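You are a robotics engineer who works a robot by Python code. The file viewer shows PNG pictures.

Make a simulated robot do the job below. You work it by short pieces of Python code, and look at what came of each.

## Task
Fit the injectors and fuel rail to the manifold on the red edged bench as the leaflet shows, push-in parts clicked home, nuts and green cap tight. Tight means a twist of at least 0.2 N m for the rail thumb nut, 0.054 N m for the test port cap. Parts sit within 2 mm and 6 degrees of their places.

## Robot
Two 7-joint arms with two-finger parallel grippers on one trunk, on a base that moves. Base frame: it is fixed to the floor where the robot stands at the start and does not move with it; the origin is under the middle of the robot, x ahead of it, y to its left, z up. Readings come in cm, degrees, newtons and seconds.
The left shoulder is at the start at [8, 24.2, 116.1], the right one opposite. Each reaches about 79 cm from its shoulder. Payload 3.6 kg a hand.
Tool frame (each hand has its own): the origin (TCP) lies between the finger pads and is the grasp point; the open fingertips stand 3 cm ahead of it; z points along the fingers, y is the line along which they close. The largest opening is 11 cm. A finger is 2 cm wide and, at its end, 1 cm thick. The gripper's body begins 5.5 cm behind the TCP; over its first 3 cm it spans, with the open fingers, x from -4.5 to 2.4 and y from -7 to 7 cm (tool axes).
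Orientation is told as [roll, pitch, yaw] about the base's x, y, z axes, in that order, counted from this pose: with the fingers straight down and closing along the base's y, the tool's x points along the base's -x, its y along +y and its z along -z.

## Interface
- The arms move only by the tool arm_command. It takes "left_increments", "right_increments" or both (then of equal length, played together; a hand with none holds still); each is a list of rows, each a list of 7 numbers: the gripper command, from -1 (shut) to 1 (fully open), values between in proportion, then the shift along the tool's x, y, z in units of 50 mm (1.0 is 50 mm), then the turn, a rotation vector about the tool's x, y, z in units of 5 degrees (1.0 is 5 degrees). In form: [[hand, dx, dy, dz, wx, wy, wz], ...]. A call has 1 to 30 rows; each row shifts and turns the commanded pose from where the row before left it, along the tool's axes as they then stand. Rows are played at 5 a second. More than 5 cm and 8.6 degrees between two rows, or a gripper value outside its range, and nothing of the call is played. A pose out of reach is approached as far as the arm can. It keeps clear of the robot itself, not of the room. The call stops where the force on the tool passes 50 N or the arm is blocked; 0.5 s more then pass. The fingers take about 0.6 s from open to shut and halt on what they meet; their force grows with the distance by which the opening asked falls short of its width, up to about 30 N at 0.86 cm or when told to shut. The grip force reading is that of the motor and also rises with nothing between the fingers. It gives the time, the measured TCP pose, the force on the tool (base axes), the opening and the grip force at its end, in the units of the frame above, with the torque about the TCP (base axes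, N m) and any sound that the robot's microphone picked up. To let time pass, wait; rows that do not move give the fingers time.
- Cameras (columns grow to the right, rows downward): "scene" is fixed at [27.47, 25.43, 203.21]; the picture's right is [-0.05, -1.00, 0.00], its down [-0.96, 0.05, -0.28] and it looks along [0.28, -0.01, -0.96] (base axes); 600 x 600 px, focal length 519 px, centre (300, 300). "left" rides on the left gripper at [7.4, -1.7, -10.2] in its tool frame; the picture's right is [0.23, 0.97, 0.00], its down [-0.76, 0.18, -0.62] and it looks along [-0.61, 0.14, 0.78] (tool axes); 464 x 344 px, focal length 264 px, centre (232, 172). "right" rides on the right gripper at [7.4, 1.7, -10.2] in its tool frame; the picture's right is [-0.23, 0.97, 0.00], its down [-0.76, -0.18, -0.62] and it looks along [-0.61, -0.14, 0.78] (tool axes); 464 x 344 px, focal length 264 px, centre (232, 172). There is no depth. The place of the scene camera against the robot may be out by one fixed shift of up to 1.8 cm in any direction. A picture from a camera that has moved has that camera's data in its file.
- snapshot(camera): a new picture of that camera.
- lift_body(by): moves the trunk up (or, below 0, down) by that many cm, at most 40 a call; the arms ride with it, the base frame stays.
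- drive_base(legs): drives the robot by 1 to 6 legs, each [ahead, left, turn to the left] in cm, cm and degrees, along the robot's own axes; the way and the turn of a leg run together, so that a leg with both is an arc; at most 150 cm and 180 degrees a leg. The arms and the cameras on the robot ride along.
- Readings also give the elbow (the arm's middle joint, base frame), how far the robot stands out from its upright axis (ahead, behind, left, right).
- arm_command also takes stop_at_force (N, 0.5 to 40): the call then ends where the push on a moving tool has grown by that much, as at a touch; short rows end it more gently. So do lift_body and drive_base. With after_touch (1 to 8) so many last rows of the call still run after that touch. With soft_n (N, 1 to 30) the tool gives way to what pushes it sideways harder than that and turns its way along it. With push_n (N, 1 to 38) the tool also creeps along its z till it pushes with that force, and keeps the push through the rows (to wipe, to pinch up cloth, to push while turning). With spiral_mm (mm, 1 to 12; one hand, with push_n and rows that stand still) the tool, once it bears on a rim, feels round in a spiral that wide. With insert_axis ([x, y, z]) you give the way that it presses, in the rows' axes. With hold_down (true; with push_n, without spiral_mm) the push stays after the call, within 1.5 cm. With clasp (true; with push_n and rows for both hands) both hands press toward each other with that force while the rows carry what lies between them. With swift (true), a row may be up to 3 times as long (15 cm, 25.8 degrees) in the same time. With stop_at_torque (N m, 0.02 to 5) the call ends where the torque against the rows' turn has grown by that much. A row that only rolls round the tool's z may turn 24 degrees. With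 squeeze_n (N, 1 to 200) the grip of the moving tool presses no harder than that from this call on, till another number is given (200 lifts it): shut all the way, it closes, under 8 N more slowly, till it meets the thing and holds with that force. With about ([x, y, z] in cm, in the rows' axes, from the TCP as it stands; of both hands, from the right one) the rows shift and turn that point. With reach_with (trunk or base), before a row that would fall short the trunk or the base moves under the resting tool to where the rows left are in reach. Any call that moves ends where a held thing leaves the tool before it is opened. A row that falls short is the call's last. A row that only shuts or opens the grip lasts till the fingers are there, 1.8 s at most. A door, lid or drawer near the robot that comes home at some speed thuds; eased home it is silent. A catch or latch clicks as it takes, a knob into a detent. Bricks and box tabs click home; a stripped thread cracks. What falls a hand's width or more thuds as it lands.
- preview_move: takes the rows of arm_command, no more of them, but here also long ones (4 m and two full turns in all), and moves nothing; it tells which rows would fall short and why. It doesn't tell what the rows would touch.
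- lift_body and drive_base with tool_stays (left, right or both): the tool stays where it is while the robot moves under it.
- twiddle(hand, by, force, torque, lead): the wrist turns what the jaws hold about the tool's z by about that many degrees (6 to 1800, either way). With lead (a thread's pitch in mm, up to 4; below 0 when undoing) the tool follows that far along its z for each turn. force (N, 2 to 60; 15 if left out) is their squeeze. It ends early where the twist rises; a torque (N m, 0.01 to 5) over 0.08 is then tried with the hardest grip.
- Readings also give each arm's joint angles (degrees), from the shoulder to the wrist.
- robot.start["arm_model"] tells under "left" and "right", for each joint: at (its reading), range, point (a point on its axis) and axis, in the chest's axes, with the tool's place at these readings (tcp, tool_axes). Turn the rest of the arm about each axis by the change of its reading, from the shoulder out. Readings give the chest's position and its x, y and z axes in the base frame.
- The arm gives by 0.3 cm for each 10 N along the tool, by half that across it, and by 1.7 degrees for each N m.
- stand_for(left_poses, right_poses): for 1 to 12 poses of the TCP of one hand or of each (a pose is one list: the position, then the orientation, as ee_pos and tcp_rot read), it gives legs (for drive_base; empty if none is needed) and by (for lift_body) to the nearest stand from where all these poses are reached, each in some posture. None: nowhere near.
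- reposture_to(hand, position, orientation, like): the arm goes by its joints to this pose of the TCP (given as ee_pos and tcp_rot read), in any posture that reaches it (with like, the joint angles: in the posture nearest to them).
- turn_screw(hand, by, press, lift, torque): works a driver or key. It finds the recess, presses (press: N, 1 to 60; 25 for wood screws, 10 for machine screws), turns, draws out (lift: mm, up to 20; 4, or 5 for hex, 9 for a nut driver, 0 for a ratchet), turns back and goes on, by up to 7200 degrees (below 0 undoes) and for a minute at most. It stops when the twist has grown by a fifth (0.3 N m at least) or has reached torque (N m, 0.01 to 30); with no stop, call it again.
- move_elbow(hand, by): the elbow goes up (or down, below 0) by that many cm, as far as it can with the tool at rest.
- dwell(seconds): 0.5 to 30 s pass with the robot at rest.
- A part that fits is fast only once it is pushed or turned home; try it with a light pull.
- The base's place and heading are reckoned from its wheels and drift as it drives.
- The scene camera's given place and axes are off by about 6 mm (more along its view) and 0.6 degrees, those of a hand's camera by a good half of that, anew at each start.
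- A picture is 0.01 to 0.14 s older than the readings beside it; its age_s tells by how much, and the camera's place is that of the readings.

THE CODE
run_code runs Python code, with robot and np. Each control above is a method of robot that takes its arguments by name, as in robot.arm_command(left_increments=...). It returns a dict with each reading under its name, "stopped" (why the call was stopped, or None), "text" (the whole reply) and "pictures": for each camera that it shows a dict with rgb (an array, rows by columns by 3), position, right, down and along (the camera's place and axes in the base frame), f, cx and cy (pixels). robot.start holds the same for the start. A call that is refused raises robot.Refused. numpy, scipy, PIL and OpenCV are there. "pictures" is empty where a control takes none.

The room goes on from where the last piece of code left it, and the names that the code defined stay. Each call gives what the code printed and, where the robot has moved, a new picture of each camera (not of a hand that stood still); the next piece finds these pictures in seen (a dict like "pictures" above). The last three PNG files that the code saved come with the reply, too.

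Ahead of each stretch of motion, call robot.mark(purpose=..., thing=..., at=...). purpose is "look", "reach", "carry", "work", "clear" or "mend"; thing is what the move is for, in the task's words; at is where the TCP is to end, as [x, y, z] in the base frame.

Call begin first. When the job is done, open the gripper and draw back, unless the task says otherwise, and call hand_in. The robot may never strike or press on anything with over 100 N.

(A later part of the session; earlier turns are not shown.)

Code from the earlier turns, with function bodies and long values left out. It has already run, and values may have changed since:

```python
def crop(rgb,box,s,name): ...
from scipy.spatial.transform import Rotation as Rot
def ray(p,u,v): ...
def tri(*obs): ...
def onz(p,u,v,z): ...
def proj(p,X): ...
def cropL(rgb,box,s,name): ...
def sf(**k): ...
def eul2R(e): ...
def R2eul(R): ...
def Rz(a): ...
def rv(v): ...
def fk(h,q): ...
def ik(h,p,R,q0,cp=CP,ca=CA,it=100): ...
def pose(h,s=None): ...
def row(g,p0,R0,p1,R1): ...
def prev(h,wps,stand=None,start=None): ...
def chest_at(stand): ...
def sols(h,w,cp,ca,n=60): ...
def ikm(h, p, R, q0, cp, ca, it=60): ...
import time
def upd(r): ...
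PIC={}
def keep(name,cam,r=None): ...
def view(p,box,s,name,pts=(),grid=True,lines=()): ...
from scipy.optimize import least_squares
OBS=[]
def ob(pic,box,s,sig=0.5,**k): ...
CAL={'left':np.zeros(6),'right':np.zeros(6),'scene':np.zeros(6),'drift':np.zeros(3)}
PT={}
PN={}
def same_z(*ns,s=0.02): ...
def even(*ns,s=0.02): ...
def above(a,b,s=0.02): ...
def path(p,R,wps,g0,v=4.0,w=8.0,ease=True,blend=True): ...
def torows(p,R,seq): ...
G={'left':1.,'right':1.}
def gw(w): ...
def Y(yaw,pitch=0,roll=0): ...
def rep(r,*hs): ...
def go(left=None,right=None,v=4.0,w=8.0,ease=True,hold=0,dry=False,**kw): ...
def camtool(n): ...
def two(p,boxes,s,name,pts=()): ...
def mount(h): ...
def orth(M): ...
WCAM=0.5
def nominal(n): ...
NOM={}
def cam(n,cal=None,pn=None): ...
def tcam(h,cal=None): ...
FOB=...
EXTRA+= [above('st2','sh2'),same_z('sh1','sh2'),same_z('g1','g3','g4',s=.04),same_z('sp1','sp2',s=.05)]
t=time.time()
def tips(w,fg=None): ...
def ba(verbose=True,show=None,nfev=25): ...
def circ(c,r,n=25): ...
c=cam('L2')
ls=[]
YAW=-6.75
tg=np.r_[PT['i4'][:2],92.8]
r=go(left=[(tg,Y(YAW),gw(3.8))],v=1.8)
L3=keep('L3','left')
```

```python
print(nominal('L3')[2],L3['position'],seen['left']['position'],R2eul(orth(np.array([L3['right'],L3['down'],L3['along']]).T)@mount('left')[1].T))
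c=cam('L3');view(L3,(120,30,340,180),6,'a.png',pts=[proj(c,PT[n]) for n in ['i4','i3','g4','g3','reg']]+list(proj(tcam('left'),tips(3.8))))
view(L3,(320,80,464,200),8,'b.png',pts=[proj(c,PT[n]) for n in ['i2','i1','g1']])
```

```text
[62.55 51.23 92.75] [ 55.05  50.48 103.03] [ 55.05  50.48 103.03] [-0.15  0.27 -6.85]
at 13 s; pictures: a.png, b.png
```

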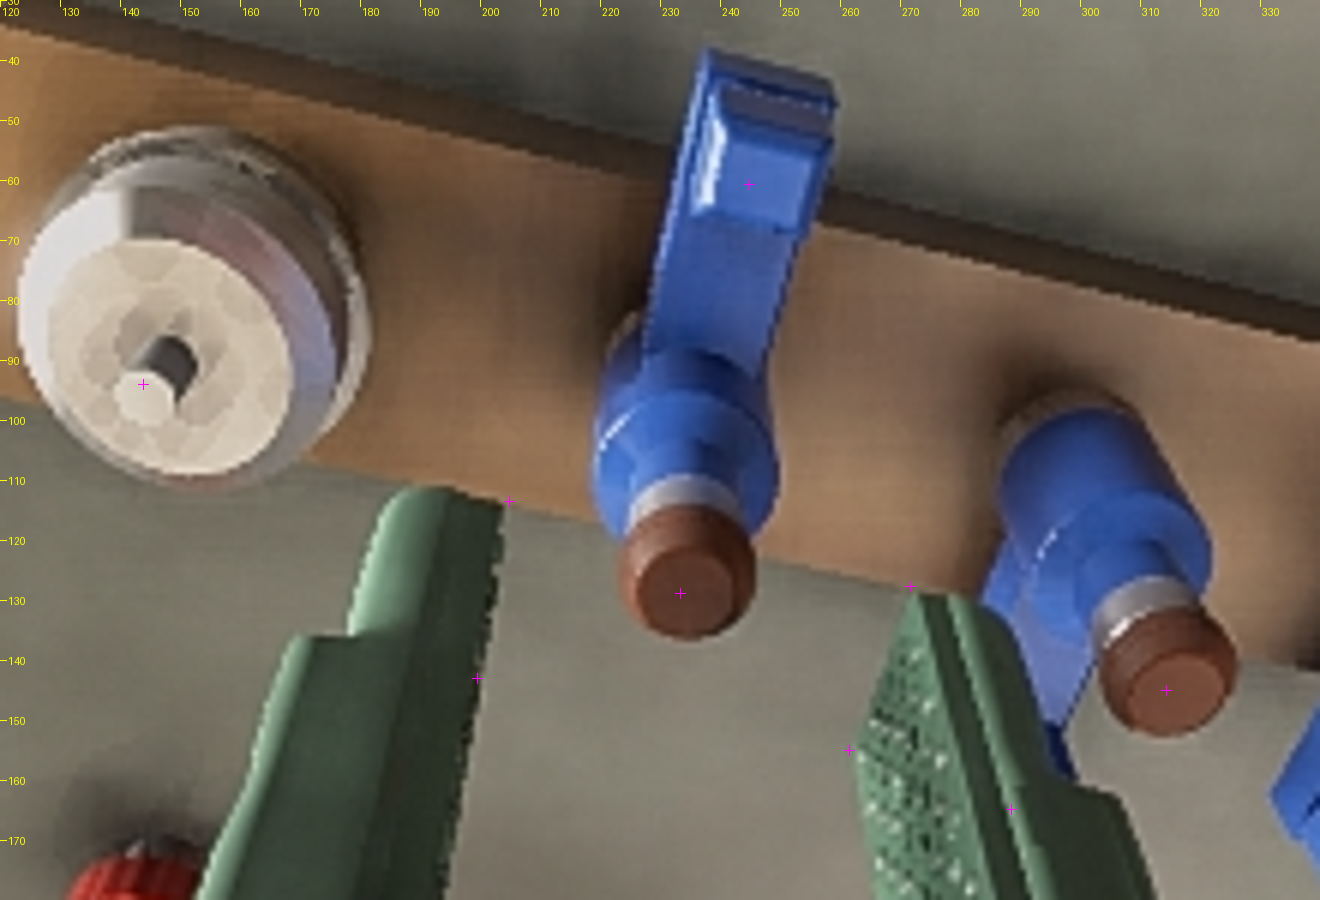

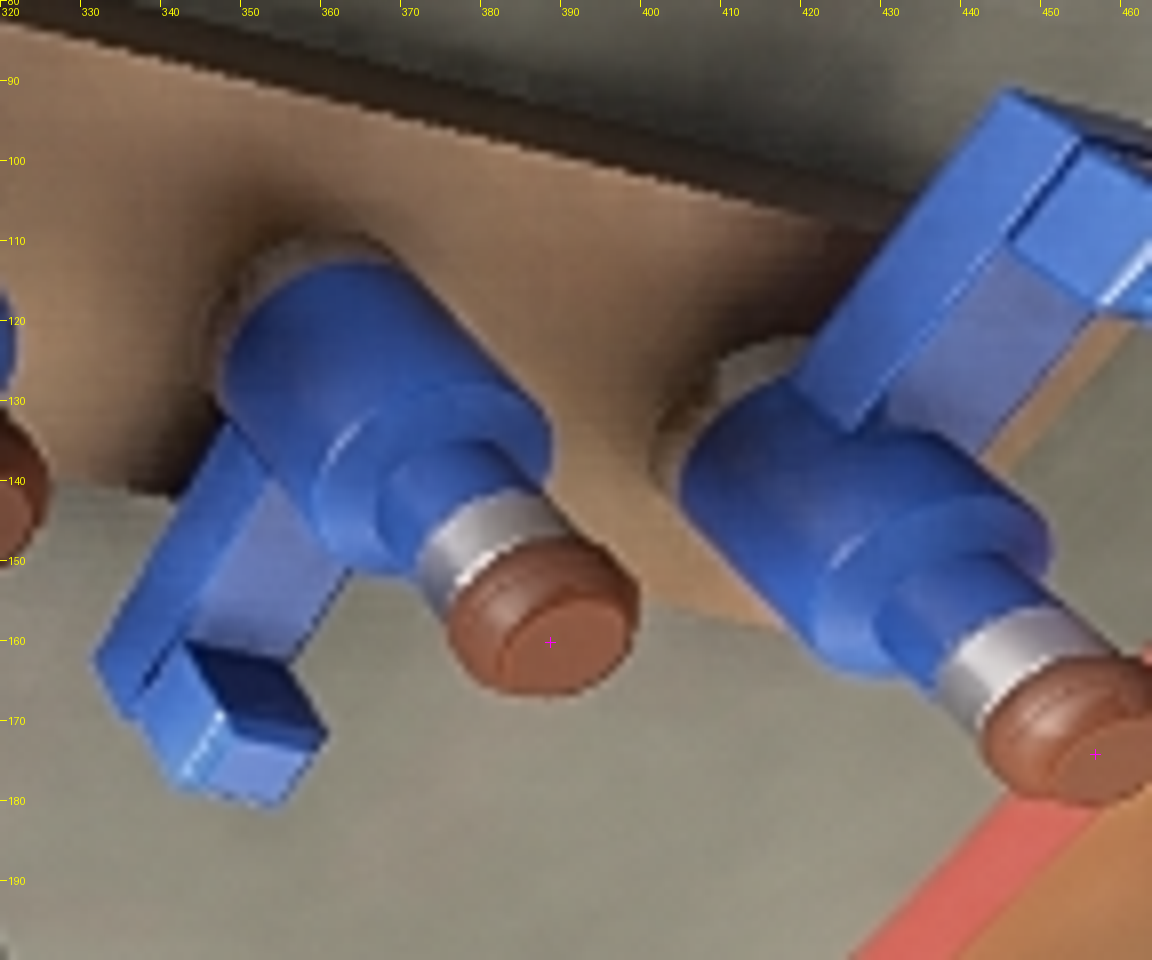

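```python
ob('L3',(120,30),6,i4=(684,592),i3=(1168,692),reg=(144,397),g4=(760,187))
ob('L3',(320,80),8,i2=(564,642),i1=(1116,757),g2=(250,771))
OBS[:]=[o for o in OBS if o[:2] not in[('L1','reg'),('S0','reg')]]
ba(show=['i4','i3','i2','i1','g4','p4','reg'])
c=cam('L3')
def edge_yaw(c,box,s,a,b,z):
    A=onz(c,box[0]+a[0]/s,box[1]+a[1]/s,z);B=onz(c,box[0]+b[0]/s,box[1]+b[1]/s,z);d=B-A
    return round(float(np.degrees(np.arctan2(d[1],d[0]))),1),A,B
print(edge_yaw(c,(120,30),6,(700,60),(643,335),85.6),edge_yaw(c,(120,30),6,(836,130),(768,358),85.6))
tg=np.r_[PT['i4'][:2],87.95]
r=go(left=[(tg,Y(YAW),gw(3.4))],v=1.5)
def grip(h,g,n=1,**kw):
    r=upd(robot.arm_command(**{h+'_increments':[[float(g),0,0,0,0,0,0]]*n},**kw));G[h]=g;rep(r,h);return r
r=grip('left',-1)
L4=keep('L4','left')
robot.mark(purpose='carry',thing='first injector',at=[*PT['p4'][:2].round(2).tolist(),91.8])
p,R=pose('left')
r=go(left=[(p+[0,0,5],Y(YAW),-1)],v=1.5)
L5=keep('L5','left')
two(L4,[(180,40,300,220)],5,'a.png');two(L5,[(180,40,300,220)],5,'b.png')
```

```text
left [-0.2  -0.13 -0.19 -0.01  0.15 -0.04] [0.04 0.11 0.15 0.11 0.11 0.1 ]
right [ 0.05 -0.32 -0.04  0.04 -0.06  0.36] [0.03 0.11 0.15 0.11 0.1  0.07]
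fing [-0.034, -0.158, -0.001] [0.02 0.19 0.01] chi2 98.3 208
g4 [59.2  51.5  86.94] [0.1  0.04 0.21]
i1 [64.25 66.59 89.25] [0.12 0.1  0.19]
i2 [63.65 61.44 89.24] [0.12 0.08 0.19]
i3 [63.07 56.26 89.23] [0.12 0.06 0.19]
i4 [62.47 51.15 89.23] [0.11 0.04 0.19]
p4 [62.44  8.17 88.11] [0.11 0.06 0.19]
reg [61.86 45.45 87.3 ] [0.11 0.05 0.2 ]
(-5.9, array([58.42, 50.86, 85.6 ]), array([61.28, 50.56, 85.6 ])) (-8.0, array([58.93, 52.34, 85.6 ]), array([61.39, 51.99, 85.6 ]))
stopped: None
clock: 14.4 | left joints allow a turn about the tool's z of: [230.0, -110.0]
left ee_pos=[62.45, 51.27, 87.93] tcp_rot=[0.2, -0.4, -7.0] wrist_force=[-0.2, 0.6, 0.8] wrist_torque=[-0.01, -0.01, -0.02] grip_width=3.42 grip_force=0.1 joint angles=[44.0, 59.2, -54.6, 102.7, 95.1, -101.2, 58.0]
stopped: None
clock: 15.0 | left joints allow a turn about the tool's z of: [230.0, -110.0]
left ee_pos=[62.47, 51.25, 87.98] tcp_rot=[0.2, -0.4, -6.9] wrist_force=[-0.2, -1.6, -0.2] wrist_torque=[-0.03, -0.02, 0.02] grip_width=1.96 grip_force=29.9 joint angles=[44.0, 59.2, -54.6, 102.7, 95.2, -101.3, 58.0]
stopped: None
clock: 16.5 | left joints allow a turn about the tool's z of: [240.0, -110.0]
left ee_pos=[62.49, 51.14, 93.06] tcp_rot=[0.3, -0.1, -6.3] wrist_force=[-0.3, 0.5, -0.6] wrist_torque=[0.02, -0.01, 0.02] grip_width=1.96 grip_force=29.6 joint angles=[50.0, 61.7, -54.7, 107.0, 103.8, -108.9, 64.2]
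at 16 s; pictures: scene, left, a.png, b.png
```

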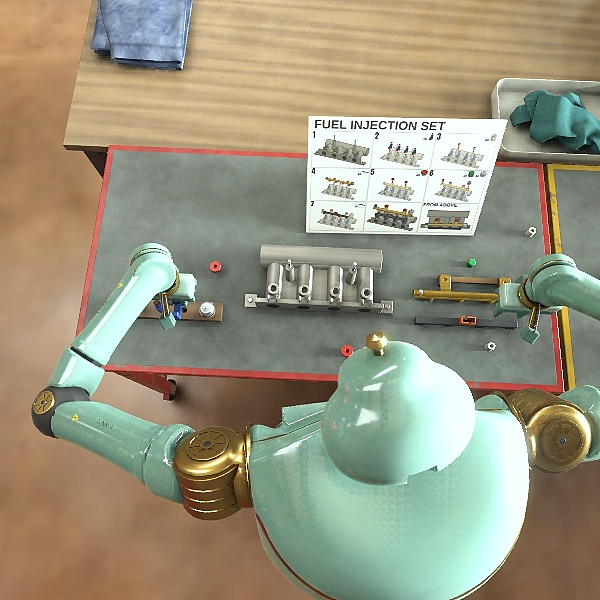

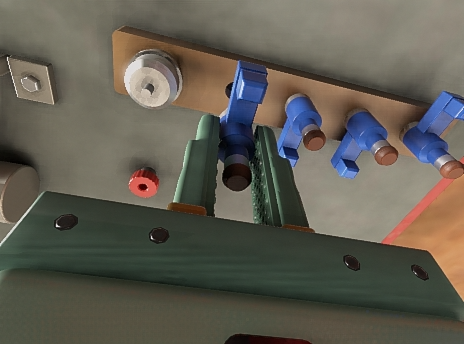

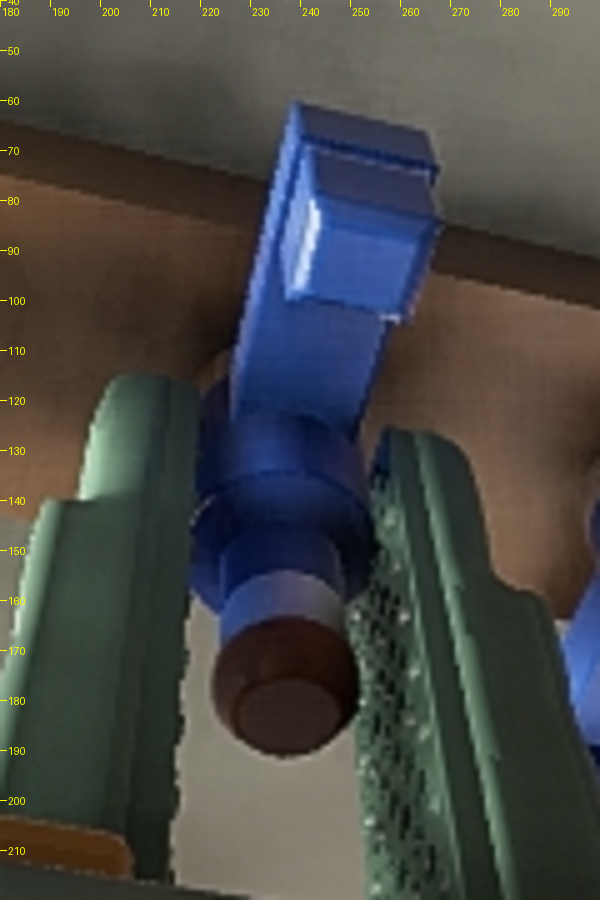

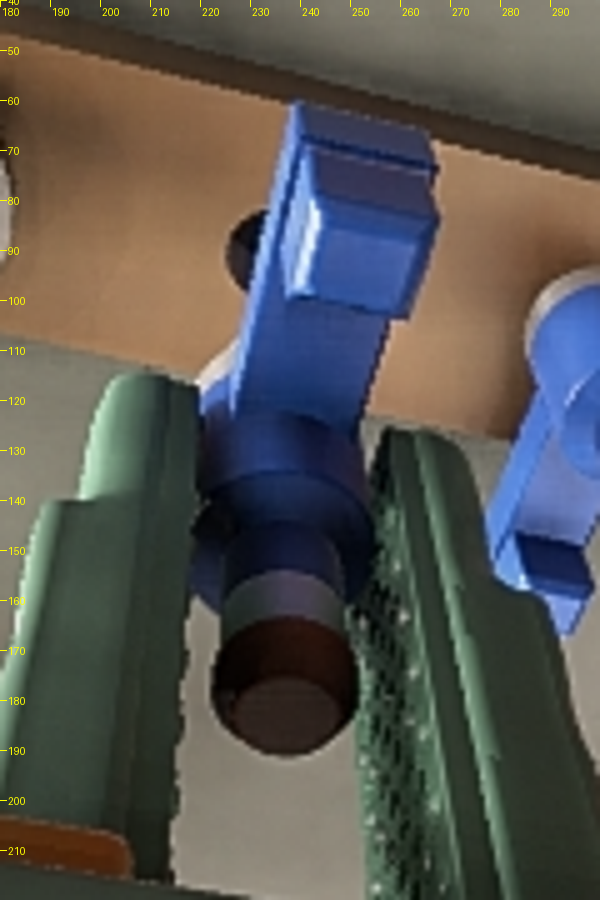

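```python
def tray(h,u,v,z):
    return onz(tcam(h),u,v,z)
ob('L4',(180,40),5,i4=(287,714),g4=(360,264))
top=tray('left',180+287/5,40+714/5,-1.25);pl=tray('left',180+358/5,40+264/5,-1.25+2.29)
print(top,pl,np.degrees(np.arctan2(pl[1]-top[1],pl[0]-top[0])))
print(edge_yaw(tcam('left'),(180,40),5,(232,415),(300,140),2.3),edge_yaw(tcam('left'),(180,40),5,(360,425),(388,325),2.3))
p,R=pose('left')
r=go(left=[([62.5,46,97.5],Y(YAW),-1),([62.9,11.8,97.5],Y(YAW),-1)],v=4)
L6=keep('L6','left');c=cam('L6')
view(L6,(90,20,400,200),4.3,'a.png',pts=[proj(c,PT[n]) for n in ['p4','p3','p2','boltR','h4','h3','st2','sh2']])
```

```text
[-0.02  0.08 -1.25] [ 3.33 -0.06  1.04] -2.419811905304798
(0.0, array([ 0.96, -0.7 ,  2.3 ]), array([ 3.89, -0.7 ,  2.3 ])) (-1.7, array([1.15, 0.66, 2.3 ]), array([2.32, 0.62, 2.3 ]))
stopped: stopped in row 7 (left hand): the held thing left the tool; the commanded pose is now the measured one
clock: 18.2 | left joints allow a turn about the tool's z of: [290.0, -80.0] | stopped in row 7 (left hand): the held thing left the tool; the commanded pose is now the measured one
left ee_pos=[62.68, 35.4, 97.33] tcp_rot=[-0.3, -0.2, -7.0] wrist_force=[0.2, -0.3, 0.3] wrist_torque=[0.0, -0.03, -0.01] grip_width=0.0 grip_force=23.4 joint angles=[65.6, 43.3, -68.0, 113.9, 112.5, -122.0, 96.8]
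at 18 s; pictures: scene, left, a.png
```

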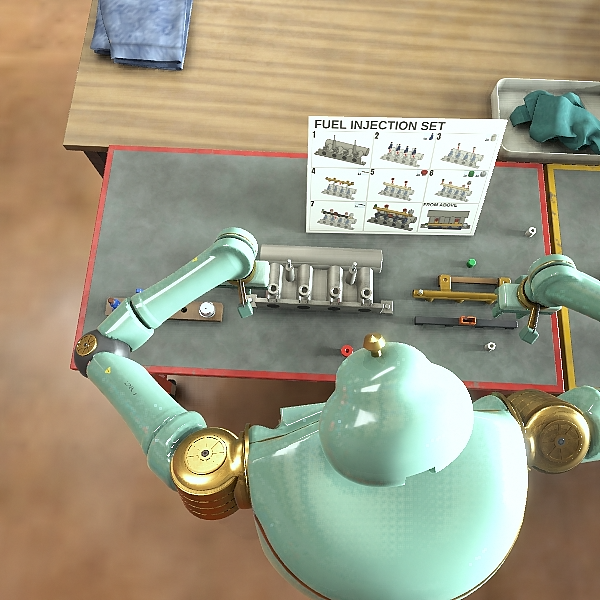

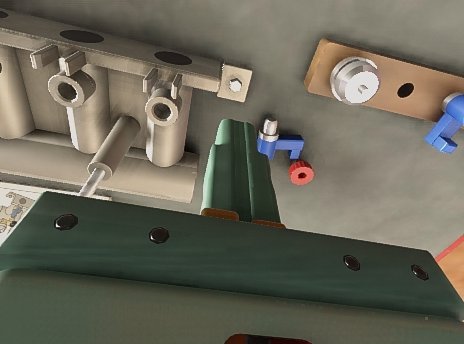

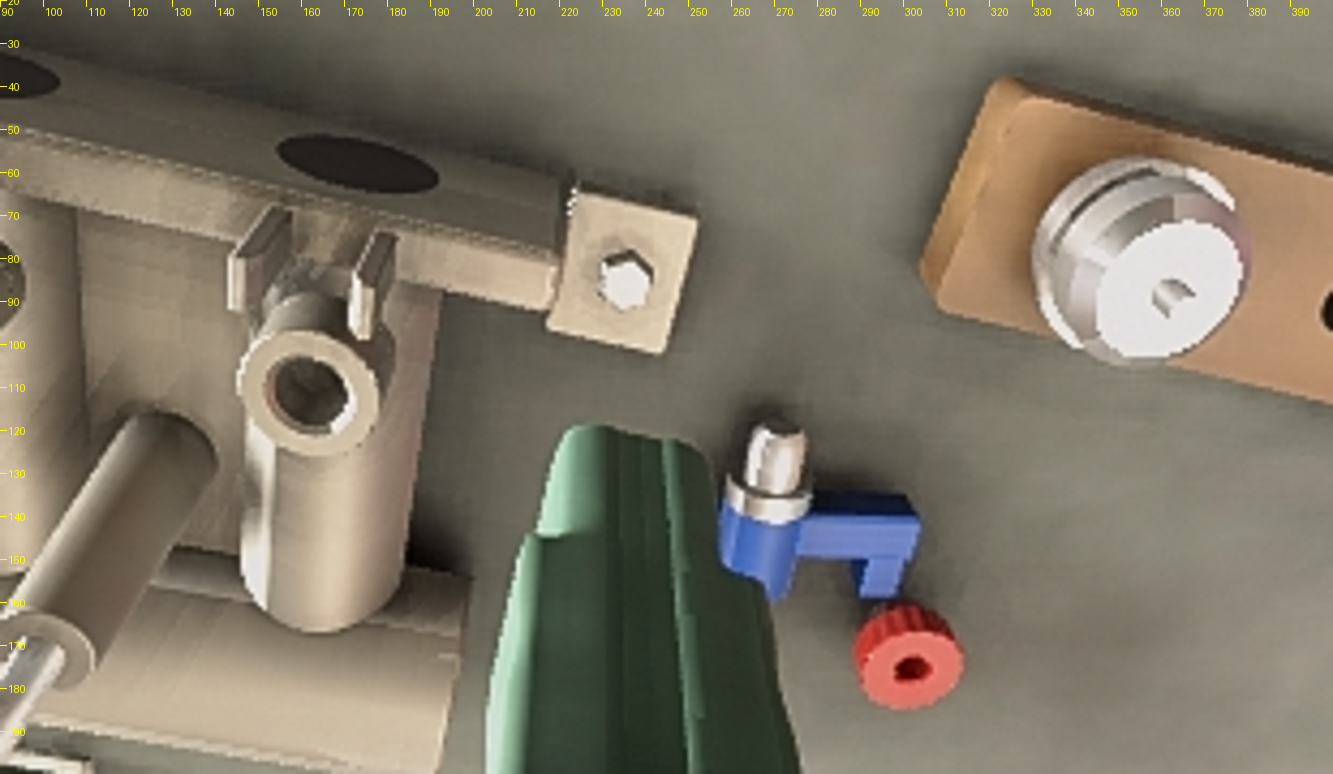

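```python
print(r['text'])
view(L6,(225,60,335,195),8,'a.png',pts=[proj(c,PT[n]) for n in ['nutB','boltL']])
view(L6,(20,20,200,205),6,'b.png',pts=[proj(c,PT[n]) for n in ['p1','p2','h1','h2','sh1','st1']])
view(L6,(320,40,464,170),7,'c.png',pts=[proj(c,PT[n]) for n in ['reg','g3','i3']]+[proj(c,np.r_[PT['i4'][:2],z]) for z in (83.5,84,84.5)])
```

```text
clock: 18.2
left_ee_pos: [62.68, 35.4, 97.33]
left_tcp_rot: [-0.3, -0.2, -7.0]
left_wrist_force: [0.2, -0.3, 0.3]
left_wrist_torque: [0.0, -0.03, -0.01]
left_grip_width: 0.0
left_grip_force: 23.4
left_joint angles: [65.6, 43.3, -68.0, 113.9, 112.5, -122.0, 96.8]
left_elbow: [46.57, 59.43, 112.91]
right_ee_pos: [53.66, -20.53, 97.24]
right_tcp_rot: [0.0, 0.3, -7.0]
right_wrist_force: [0.5, 0.4, -1.5]
right_wrist_torque: [-0.02, 0.01, 0.0]
right_grip_width: 3.96
right_grip_force: 0.1
right_joint angles: [115.5, 88.4, -128.3, 134.9, 104.4, -91.5, 85.2]
right_elbow: [33.88, -40.68, 123.71]
left joints allow a turn about the tool's z of: [290.0, -80.0]
trunk travel left (down, up): [-35.8, 40.5]
robot x, y, heading: [21.63, 14.27, 3.1]
stands out: [47.5, 30.0, 50.8, 61.8]
chest position: [25.3, 14.59, 124.49]
chest axes: [[0.9934, 0.0561, -0.1005], [-0.0566, 0.9984, -0.0014], [0.1002, 0.0071, 0.9949]]
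stopped in row 7 (left hand): the held thing left the tool; the commanded pose is now the measured one
at 18 s; pictures: a.png, b.png, c.png
```

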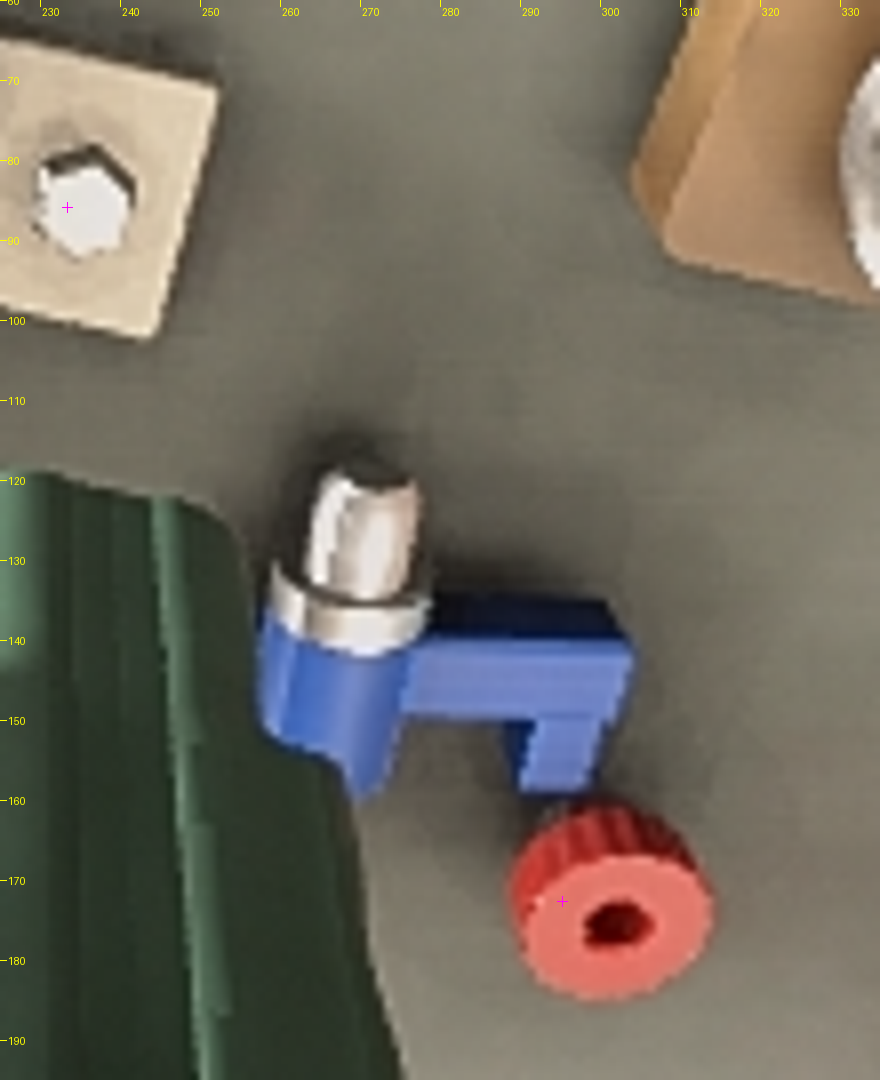

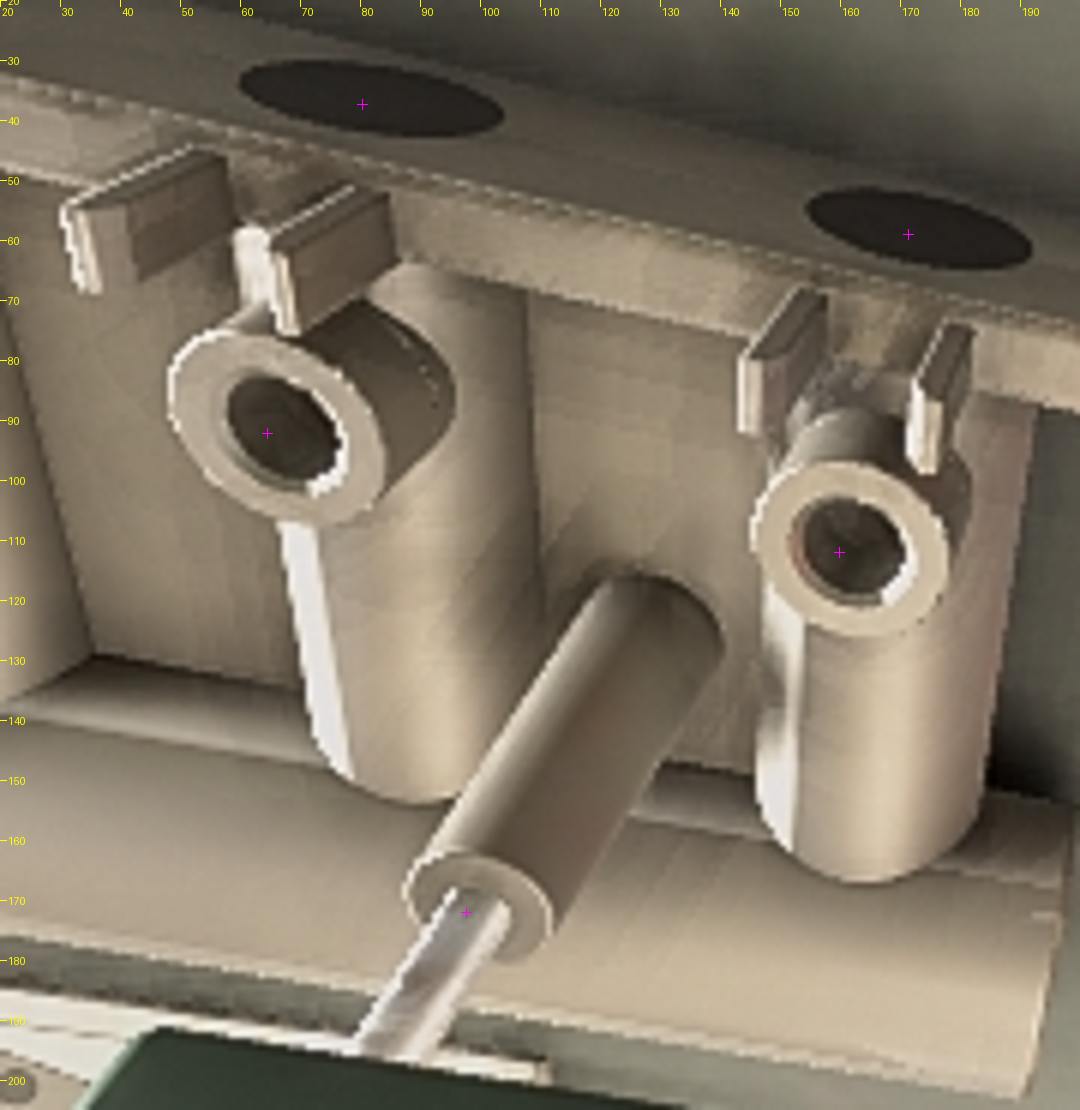

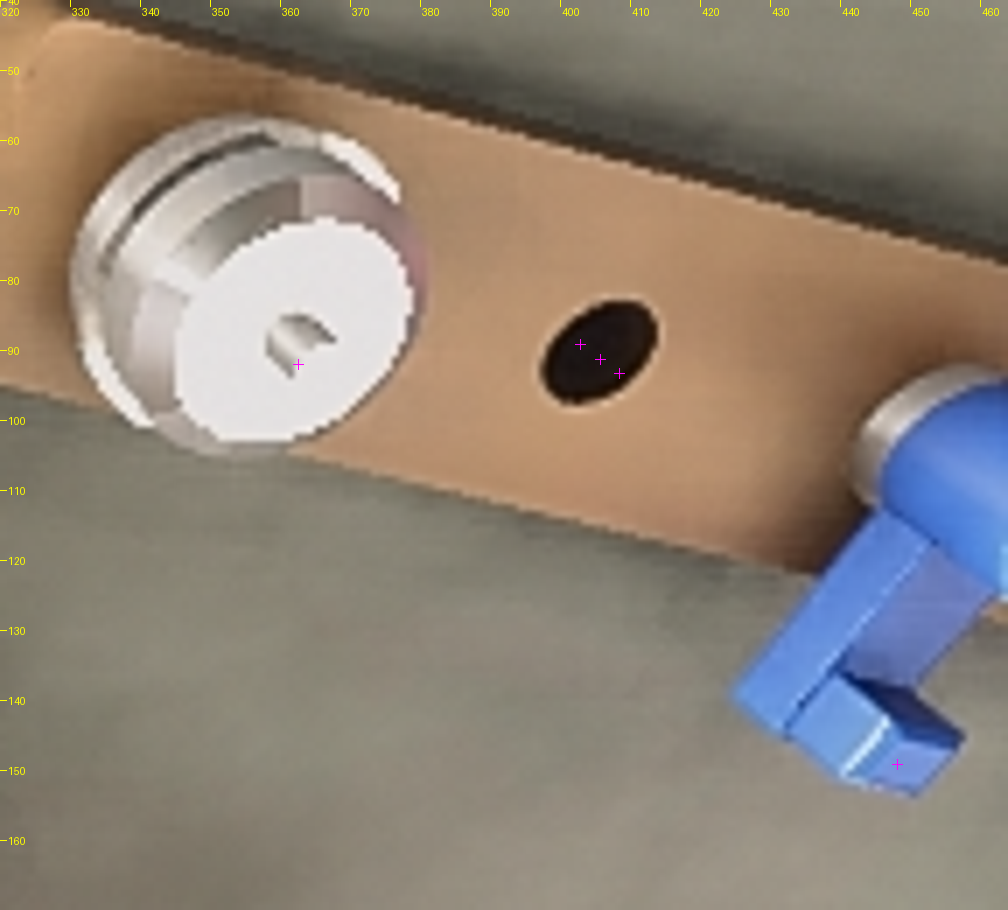

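```python
ob('L6',(20,20),6,p1=(852,549),p2=(278,426),h1=(919,228),h2=(372,98),sh1=(478,906))
ob('L6',(225,60),8,boltL=(84,211),nutB2=(617,924))
ob('L6',(320,40),7,g3=(904,763),k4=(600,352))
EXTRA.append(above('k4','i4',.04))
ba(show=['p1','p2','p3','p4','i3','st1'])
print(PN['L6'])
CMD={h:pose(h) for h in('left','right')}
def after(r,h,tgt,blend=0.3):
    p,R=pose(h)
    if r['stopped'] or tgt is None: CMD[h]=(p,R)
    else:
        pc,Rc=tgt;CMD[h]=(pc+blend*(p-pc),Rc@rv(blend*Rot.from_matrix(Rc.T@R).as_rotvec()))
def go(left=None,right=None,v=4.0,w=8.0,ease=True,hold=0,dry=False,blend=0.3,**kw):
    seqs={}
    for h,W in (('left',left),('right',right)):
        if W: seqs[h]=path(*CMD[h],W,G[h],v,w,ease)
    n=max(len(s) for s in seqs.values())+hold
    R_={h:torows(*CMD[h],s+[s[-1]]*(n-len(s))) for h,s in seqs.items()}
    if dry:
        print(n,robot.preview_move(**{h+'_increments':x[:30] for h,x in R_.items()})['text']);return
    assert n<=30,n
    r=upd(robot.arm_command(**{h+'_increments':x for h,x in R_.items()},**kw))
    for h in seqs:
        G[h]=seqs[h][-1][2];after(r,h,None if 'push_n' in kw else seqs[h][-1][:2],blend)
    rep(r,*seqs);return r
i3=PT['i3'].copy()
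robot.mark(purpose='reach',thing='second injector',at=[*i3[:2].round(2).tolist(),87.9])
W1=[([62.9,46,97],Y(YAW-90),gw(4.5))]
W2=[([i3[0],i3[1]-1,95],Y(YAW-170),gw(3.8)),(np.r_[i3[:2],92.8],Y(YAW-180),gw(3.8))]
go(left=W1+W2,dry=True)
r=go(left=W1);L7=keep('L7','left')
r=go(left=W2);L8=keep('L8','left')
c=cam('L7');view(L7,(60,20,400,220),3.9,'a.png',pts=[proj(c,PT[n]) for n in ['p1','p2','p3','boltL','reg','st1']])
c=cam('L8');view(L8,(0,30,464,220),2.9,'b.png',pts=[proj(c,PT[n]) for n in ['i1','i2','i3','g3','g2','reg','k4']])
```

```text
left [-0.26 -0.16 -0.23 -0.    0.32 -0.05] [0.04 0.11 0.15 0.1  0.1  0.09]
right [ 0.03 -0.33 -0.07  0.09  0.04  0.37] [0.03 0.11 0.15 0.11 0.1  0.07]
fing [-0.029, -0.097, 0.004] [0.02 0.19 0.01] chi2 121.7 228
i3 [62.97 56.29 89.32] [0.11 0.05 0.18]
p1 [64.91 29.68 88.09] [0.11 0.04 0.18]
p2 [64.06 22.53 88.09] [0.1  0.04 0.18]
p3 [63.22 15.38 88.09] [0.1  0.04 0.18]
p4 [62.38  8.23 88.09] [0.11 0.05 0.18]
st1 [68.53 25.57 95.77] [0.12 0.05 0.19]
[ 0.02 -0.04  0.02 -0.04 -0.01  0.03]
24 every row is in reach
stopped: None
clock: 21.5 | left joints allow a turn about the tool's z of: [180.0, -180.0]
left ee_pos=[62.95, 45.86, 97.0] tcp_rot=[-0.4, 0.1, -96.9] wrist_force=[0.4, -0.3, 0.3] wrist_torque=[0.0, -0.01, -0.02] grip_width=4.55 grip_force=0.1 joint angles=[48.9, 52.6, -45.3, 111.6, 113.7, -130.2, -7.5]
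stopped: None
clock: 24.6 | left joints allow a turn about the tool's z of: [60.0, -300.0]
left ee_pos=[62.84, 56.38, 92.78] tcp_rot=[-0.1, 0.0, 173.2] wrist_force=[-0.4, 0.4, 1.1] wrist_torque=[0.02, 0.01, 0.0] grip_width=3.86 grip_force=0.0 joint angles=[27.8, 49.3, -17.2, 100.8, 103.0, -133.1, -120.9]
Traceback (most recent call last):
  File "code26", line 35, in <module>
    c=cam('L8');view(L8,(0,30,464,220),2.9,'b.png',pts=[proj(c,PT[n]) for n in ['i1','i2','i3','g3','g2','reg','k4']])
                                                               ~~^^^
KeyError: 'k4'
at 25 s; pictures: scene, left, a.png
```

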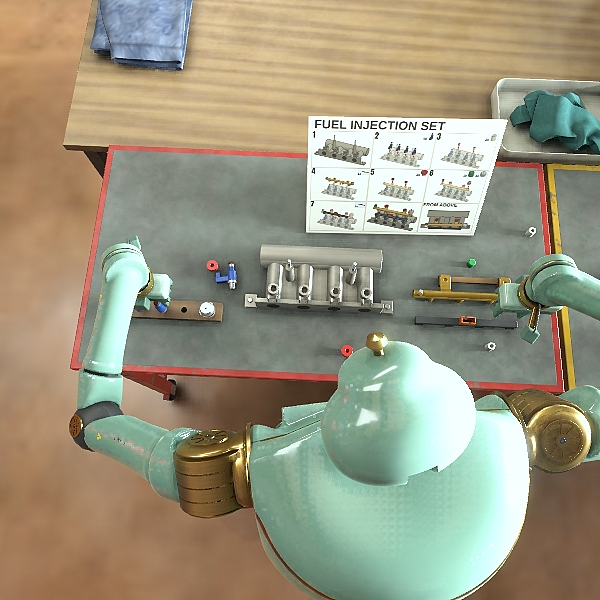

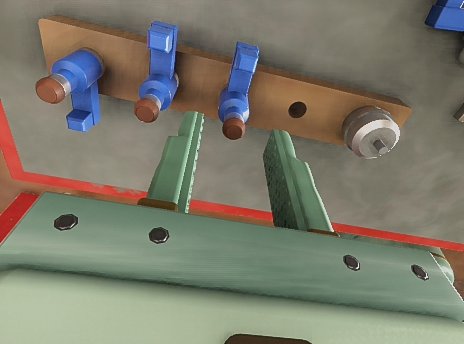

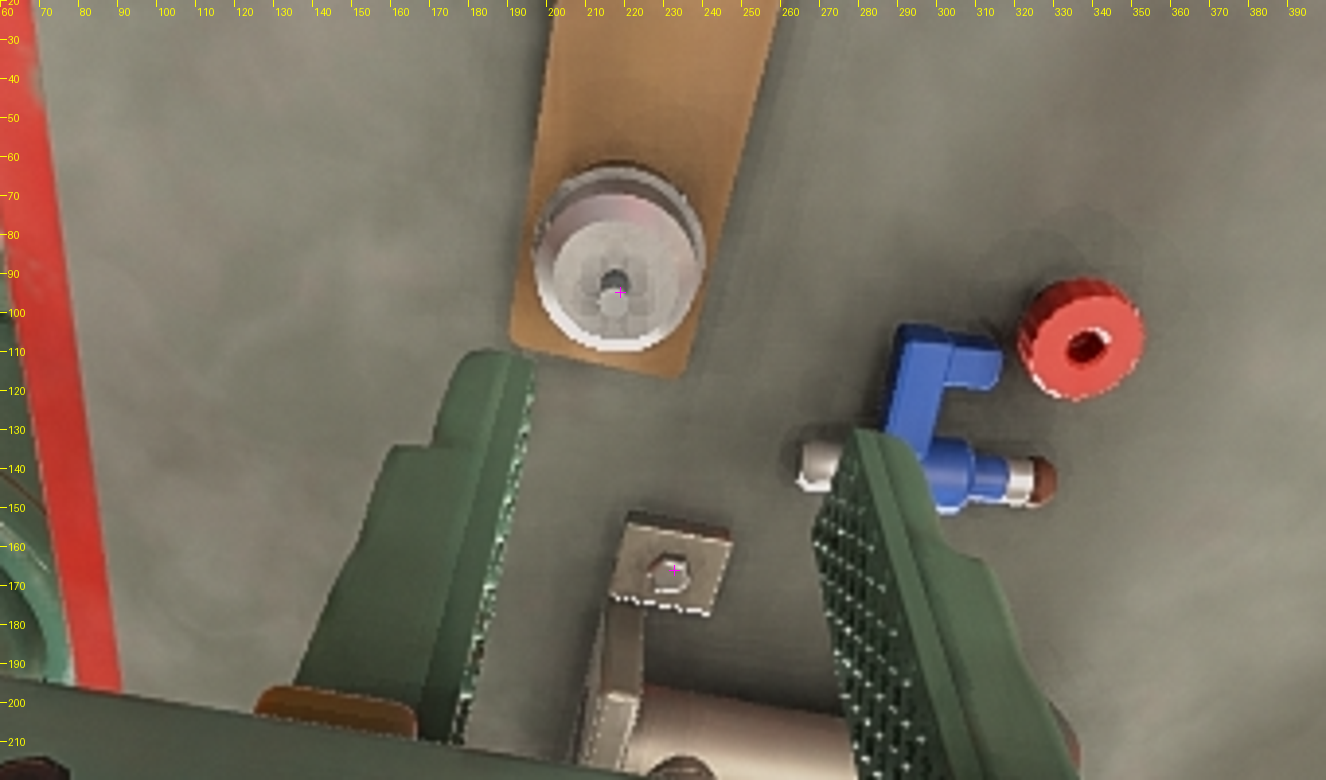

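```python
c=cam('L8');view(L8,(25,10,265,150),5.5,'a.png',pts=[proj(c,PT[n]) for n in ['i1','i2','i3','g3','g2','g1']])
view(L8,(265,0,464,170),6,'b.png',pts=[proj(c,PT[n]) for n in ['reg']]+[proj(c,np.r_[PT['i4'][:2],84])])
view(L7,(190,55,360,185),7.5,'c.png')
```

```text
at 25 s; pictures: a.png, b.png, c.png
```

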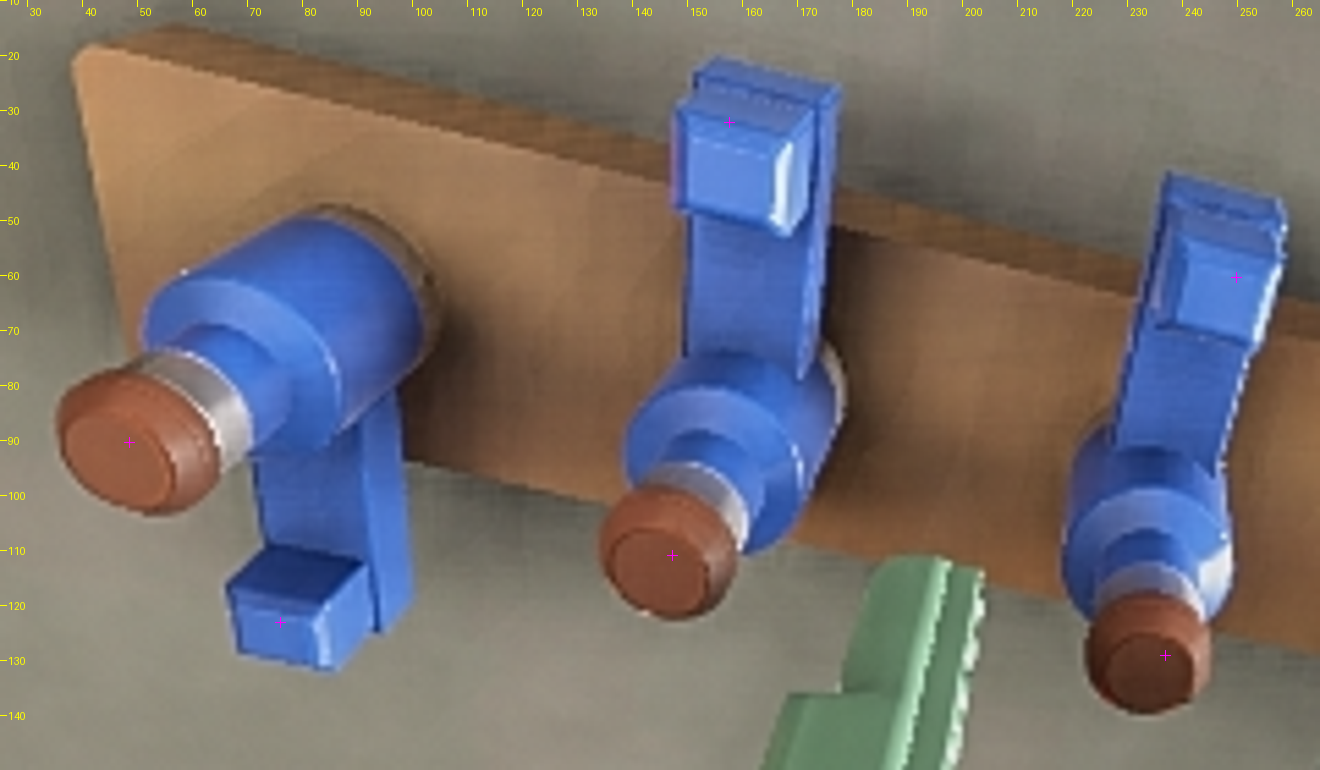

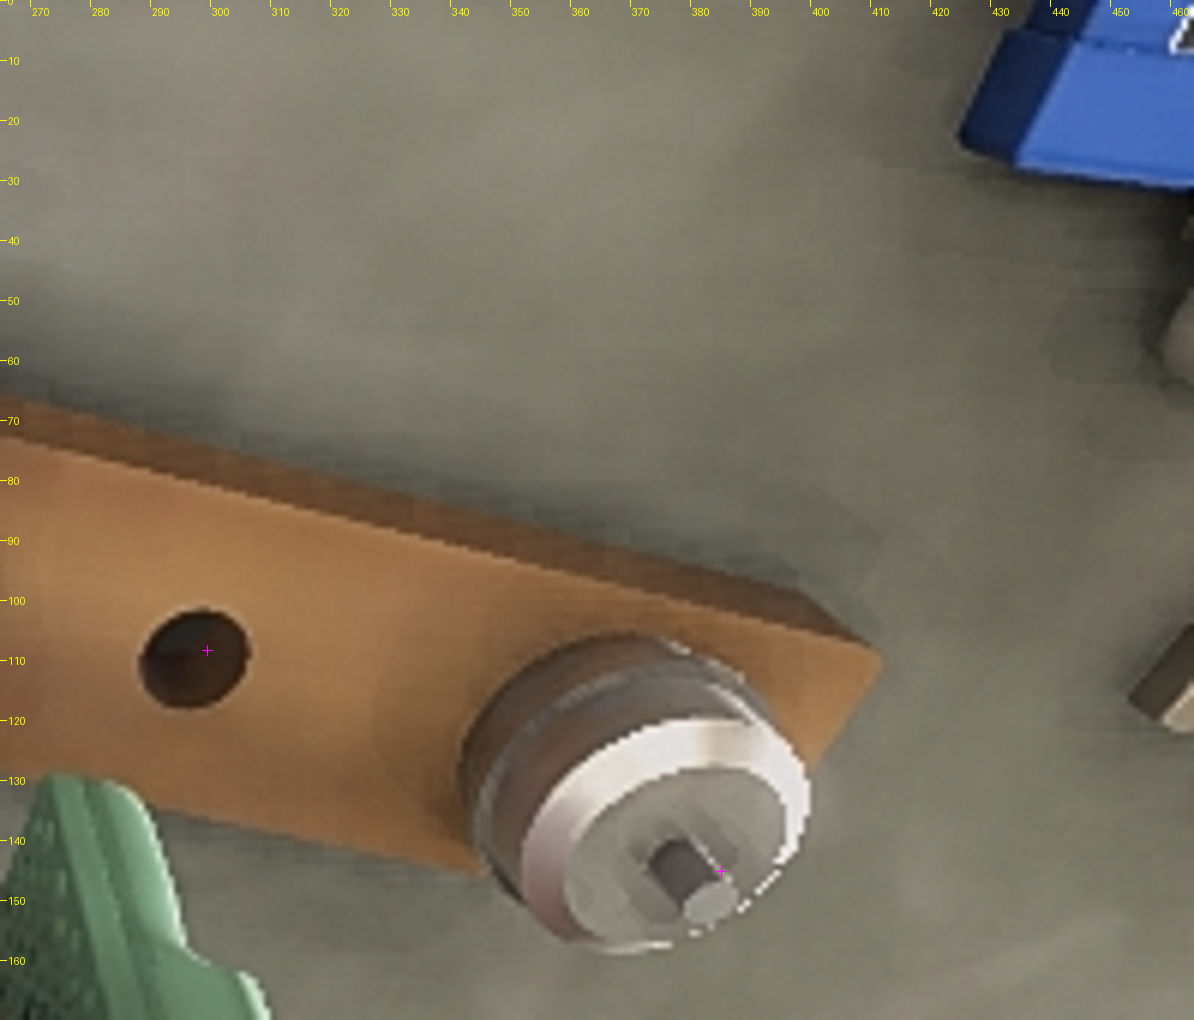

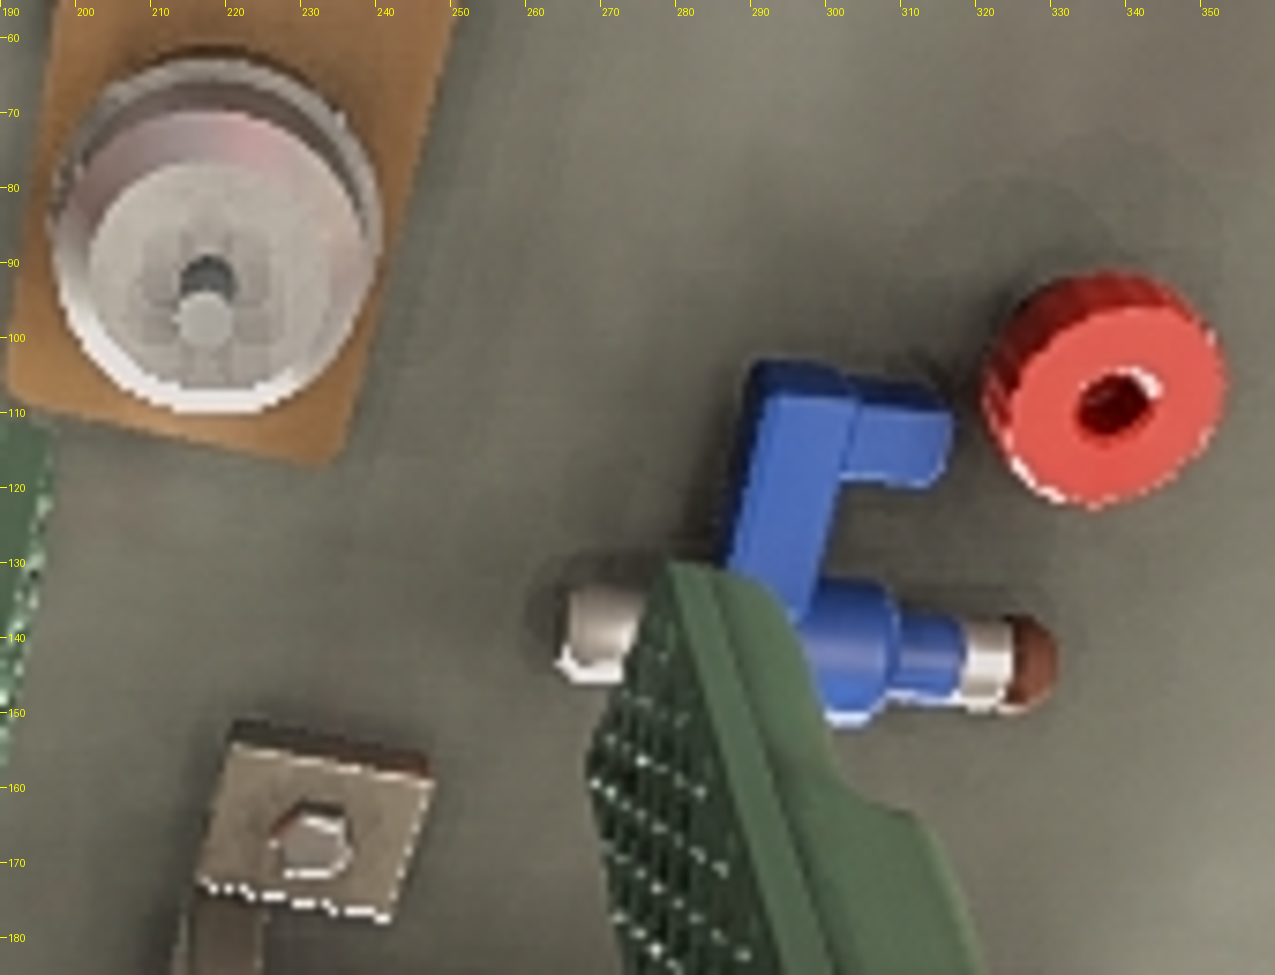

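```python
ob('L8',(25,10),5.5,i1=(116,457),i2=(658,572),i3=(1149,672),g1=(281,630),g2=(729,171),g3=(1213,294))
ob('L8',(265,0),6,k4=(195,659),reg=(710,902))
ob('L7',(190,55),7.5,reg=(204,319),boltL=(312,847),nutB2=(1117,403))
OBS[:]=[o for o in OBS if o[:2] not in[('R1','reg'),('S0','g2')]]
EXTRA.append(same_z('g1','g2',s=.04));EXTRA.append(same_z('nutB','nutB2',s=.03))
ba(show=['p1','p2','p3','p4','i1','i2','i3','i4','g2','g3','g1','k4','reg','st1','nutB2','boltL'])
for n in PN: print(n,PN[n])
c=cam('L8')
print(edge_yaw(c,(25,10),5.5,(1117,440),(1160,225),85.6),edge_yaw(c,(25,10),5.5,(1219,470),(1250,350),85.6))
print(edge_yaw(c,(25,10),5.5,(686,350),(691,220),85.6),edge_yaw(c,(25,10),5.5,(797,370),(820,115),85.6))
print(edge_yaw(c,(25,10),5.5,(255,460),(265,545),85.6),edge_yaw(c,(25,10),5.5,(362,425),(377,625),85.6))
for a,b in [('i4','g4'),('i1','g1'),('g3','i3'),('g2','i2'),('p1','p4')]:
    d=PT[a]-PT[b];print(a,np.degrees(np.arctan2(d[1],d[0])),np.hypot(*d[:2]))
print(pose('left')[0],nominal('L8')[2]+PN['L8'][:3])
```

```text
left [-0.23 -0.21 -0.35  0.01  0.29 -0.1 ] [0.03 0.1  0.13 0.1  0.08 0.08]
right [ 0.03 -0.39 -0.17  0.09  0.04  0.35] [0.03 0.1  0.13 0.11 0.1  0.07]
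fing [-0.017, 0.032, 0.017] [0.01 0.16 0.01] chi2 136.9 248
boltL [63.91 35.53 83.22] [0.04 0.04 0.18]
g1 [60.8  67.06 86.94] [0.04 0.06 0.17]
g2 [66.81 61.14 86.95] [0.04 0.04 0.17]
g3 [66.19 56.01 86.95] [0.03 0.04 0.17]
i1 [64.08 66.72 89.33] [0.04 0.06 0.17]
i2 [63.45 61.53 89.34] [0.03 0.04 0.17]
i3 [62.87 56.34 89.34] [0.03 0.03 0.16]
i4 [62.29 51.24 89.35] [0.03 0.03 0.17]
k4 [62.29 51.22 83.86] [0.04 0.03 0.18]
nutB2 [73.   44.37 84.28] [0.07 0.05 0.18]
p1 [64.79 29.69 88.16] [0.05 0.04 0.17]
p2 [63.95 22.54 88.16] [0.05 0.04 0.17]
p3 [63.11 15.39 88.15] [0.05 0.04 0.17]
p4 [62.27  8.25 88.16] [0.06 0.05 0.17]
reg [61.63 45.56 87.61] [0.03 0.04 0.17]
st1 [68.42 25.58 95.83] [0.08 0.05 0.19]
L0 [ 0.01  0.01 -0.    0.06 -0.02  0.03]
L1 [-0.01 -0.    0.02 -0.01  0.02 -0.04]
R0 [-0.01 -0.01 -0.   -0.    0.02 -0.  ]
R1 [ 0.01  0.02  0.02  0.08 -0.03  0.01]
L2 [-0.02  0.08  0.    0.06  0.    0.03]
R2 [-0.02 -0.    0.   -0.05  0.01 -0.05]
R3 [ 0.01  0.01 -0.01 -0.01 -0.    0.04]
L3 [-0.01  0.04  0.01 -0.01  0.01  0.  ]
L4 [ 0.01 -0.08 -0.01  0.01 -0.   -0.01]
L6 [ 0.03 -0.04  0.01 -0.04 -0.02  0.03]
L7 [-0.01  0.03 -0.02  0.03  0.01  0.  ]
L8 [ 0.01 -0.08 -0.02  0.01  0.01 -0.01]
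(-4.9, array([63.93, 56.86, 85.6 ]), array([66.47, 56.64, 85.6 ])) (-5.5, array([63.7 , 55.54, 85.6 ]), array([65.21, 55.4 , 85.6 ]))
(-6.5, array([64.44, 62.08, 85.6 ]), array([65.91, 61.91, 85.6 ])) (-6.7, array([64.35, 60.77, 85.6 ]), array([67.16, 60.44, 85.6 ]))
(171.7, array([62.44, 67.54, 85.6 ]), array([61.27, 67.71, 85.6 ])) (172.1, array([63.05, 66.12, 85.6 ]), array([60.24, 66.51, 85.6 ]))
i4 -5.870528480212441 3.2718299407301
i1 -5.912756511518587 3.2921338450631734
g3 -5.590309336902045 3.33824146397177
g2 -6.615050512040917 3.3776706207979723
p1 83.28549671092756 21.589167810645996
[62.84 56.38 92.78] [62.86 56.3  92.77]
at 25 s; pictures: none, as the robot has not moved
```

```python
YAW=-6.7
def grip(h,g,n=1,**kw):
    r=upd(robot.arm_command(**{h+'_increments':[[float(g),0,0,0,0,0,0]]*n},**kw));G[h]=g
    if r['stopped']: CMD[h]=pose(h)
    rep(r,h);return r
i3=PT['i3'].copy()
r=go(left=[(np.r_[i3[:2],87.95],Y(-185.5),gw(3.4))],v=1.5)
r=grip('left',-1)
L9=keep('L9','left');GP=pose('left')
robot.mark(purpose='carry',thing='second injector',at=[*PT['p4'][:2].round(2).tolist(),92.2])
W=[(np.r_[i3[:2],92],Y(-185.5),-1,1.6),([62.7,54,96.5],Y(-175),-1,2.5),([62.5,40,98],Y(-95),-1),([62.3,22,98],Y(-20),-1),([62.7,11.8,97.5],Y(YAW),-1)]
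go(left=W,dry=True,v=3,w=8.3)
view(L9,(180,40,300,220),5,'a.png')
```

```text
stopped: None
clock: 26.3 | left joints allow a turn about the tool's z of: [40.0, -300.0]
left ee_pos=[62.84, 56.22, 88.01] tcp_rot=[0.0, -0.3, 174.7] wrist_force=[0.2, -0.2, -0.5] wrist_torque=[-0.01, 0.01, -0.01] grip_width=3.39 grip_force=0.2 joint angles=[23.5, 43.7, -14.8, 96.0, 92.0, -127.1, -128.2]
stopped: None
clock: 26.9 | left joints allow a turn about the tool's z of: [40.0, -300.0]
left ee_pos=[62.83, 56.23, 88.06] tcp_rot=[0.0, 0.2, 174.6] wrist_force=[0.4, 0.7, 0.4] wrist_torque=[0.04, 0.03, -0.05] grip_width=1.96 grip_force=30.4 joint angles=[23.1, 43.8, -14.4, 96.5, 91.6, -126.7, -128.5]
28 every row is in reach
at 27 s; pictures: scene, left, a.png
```

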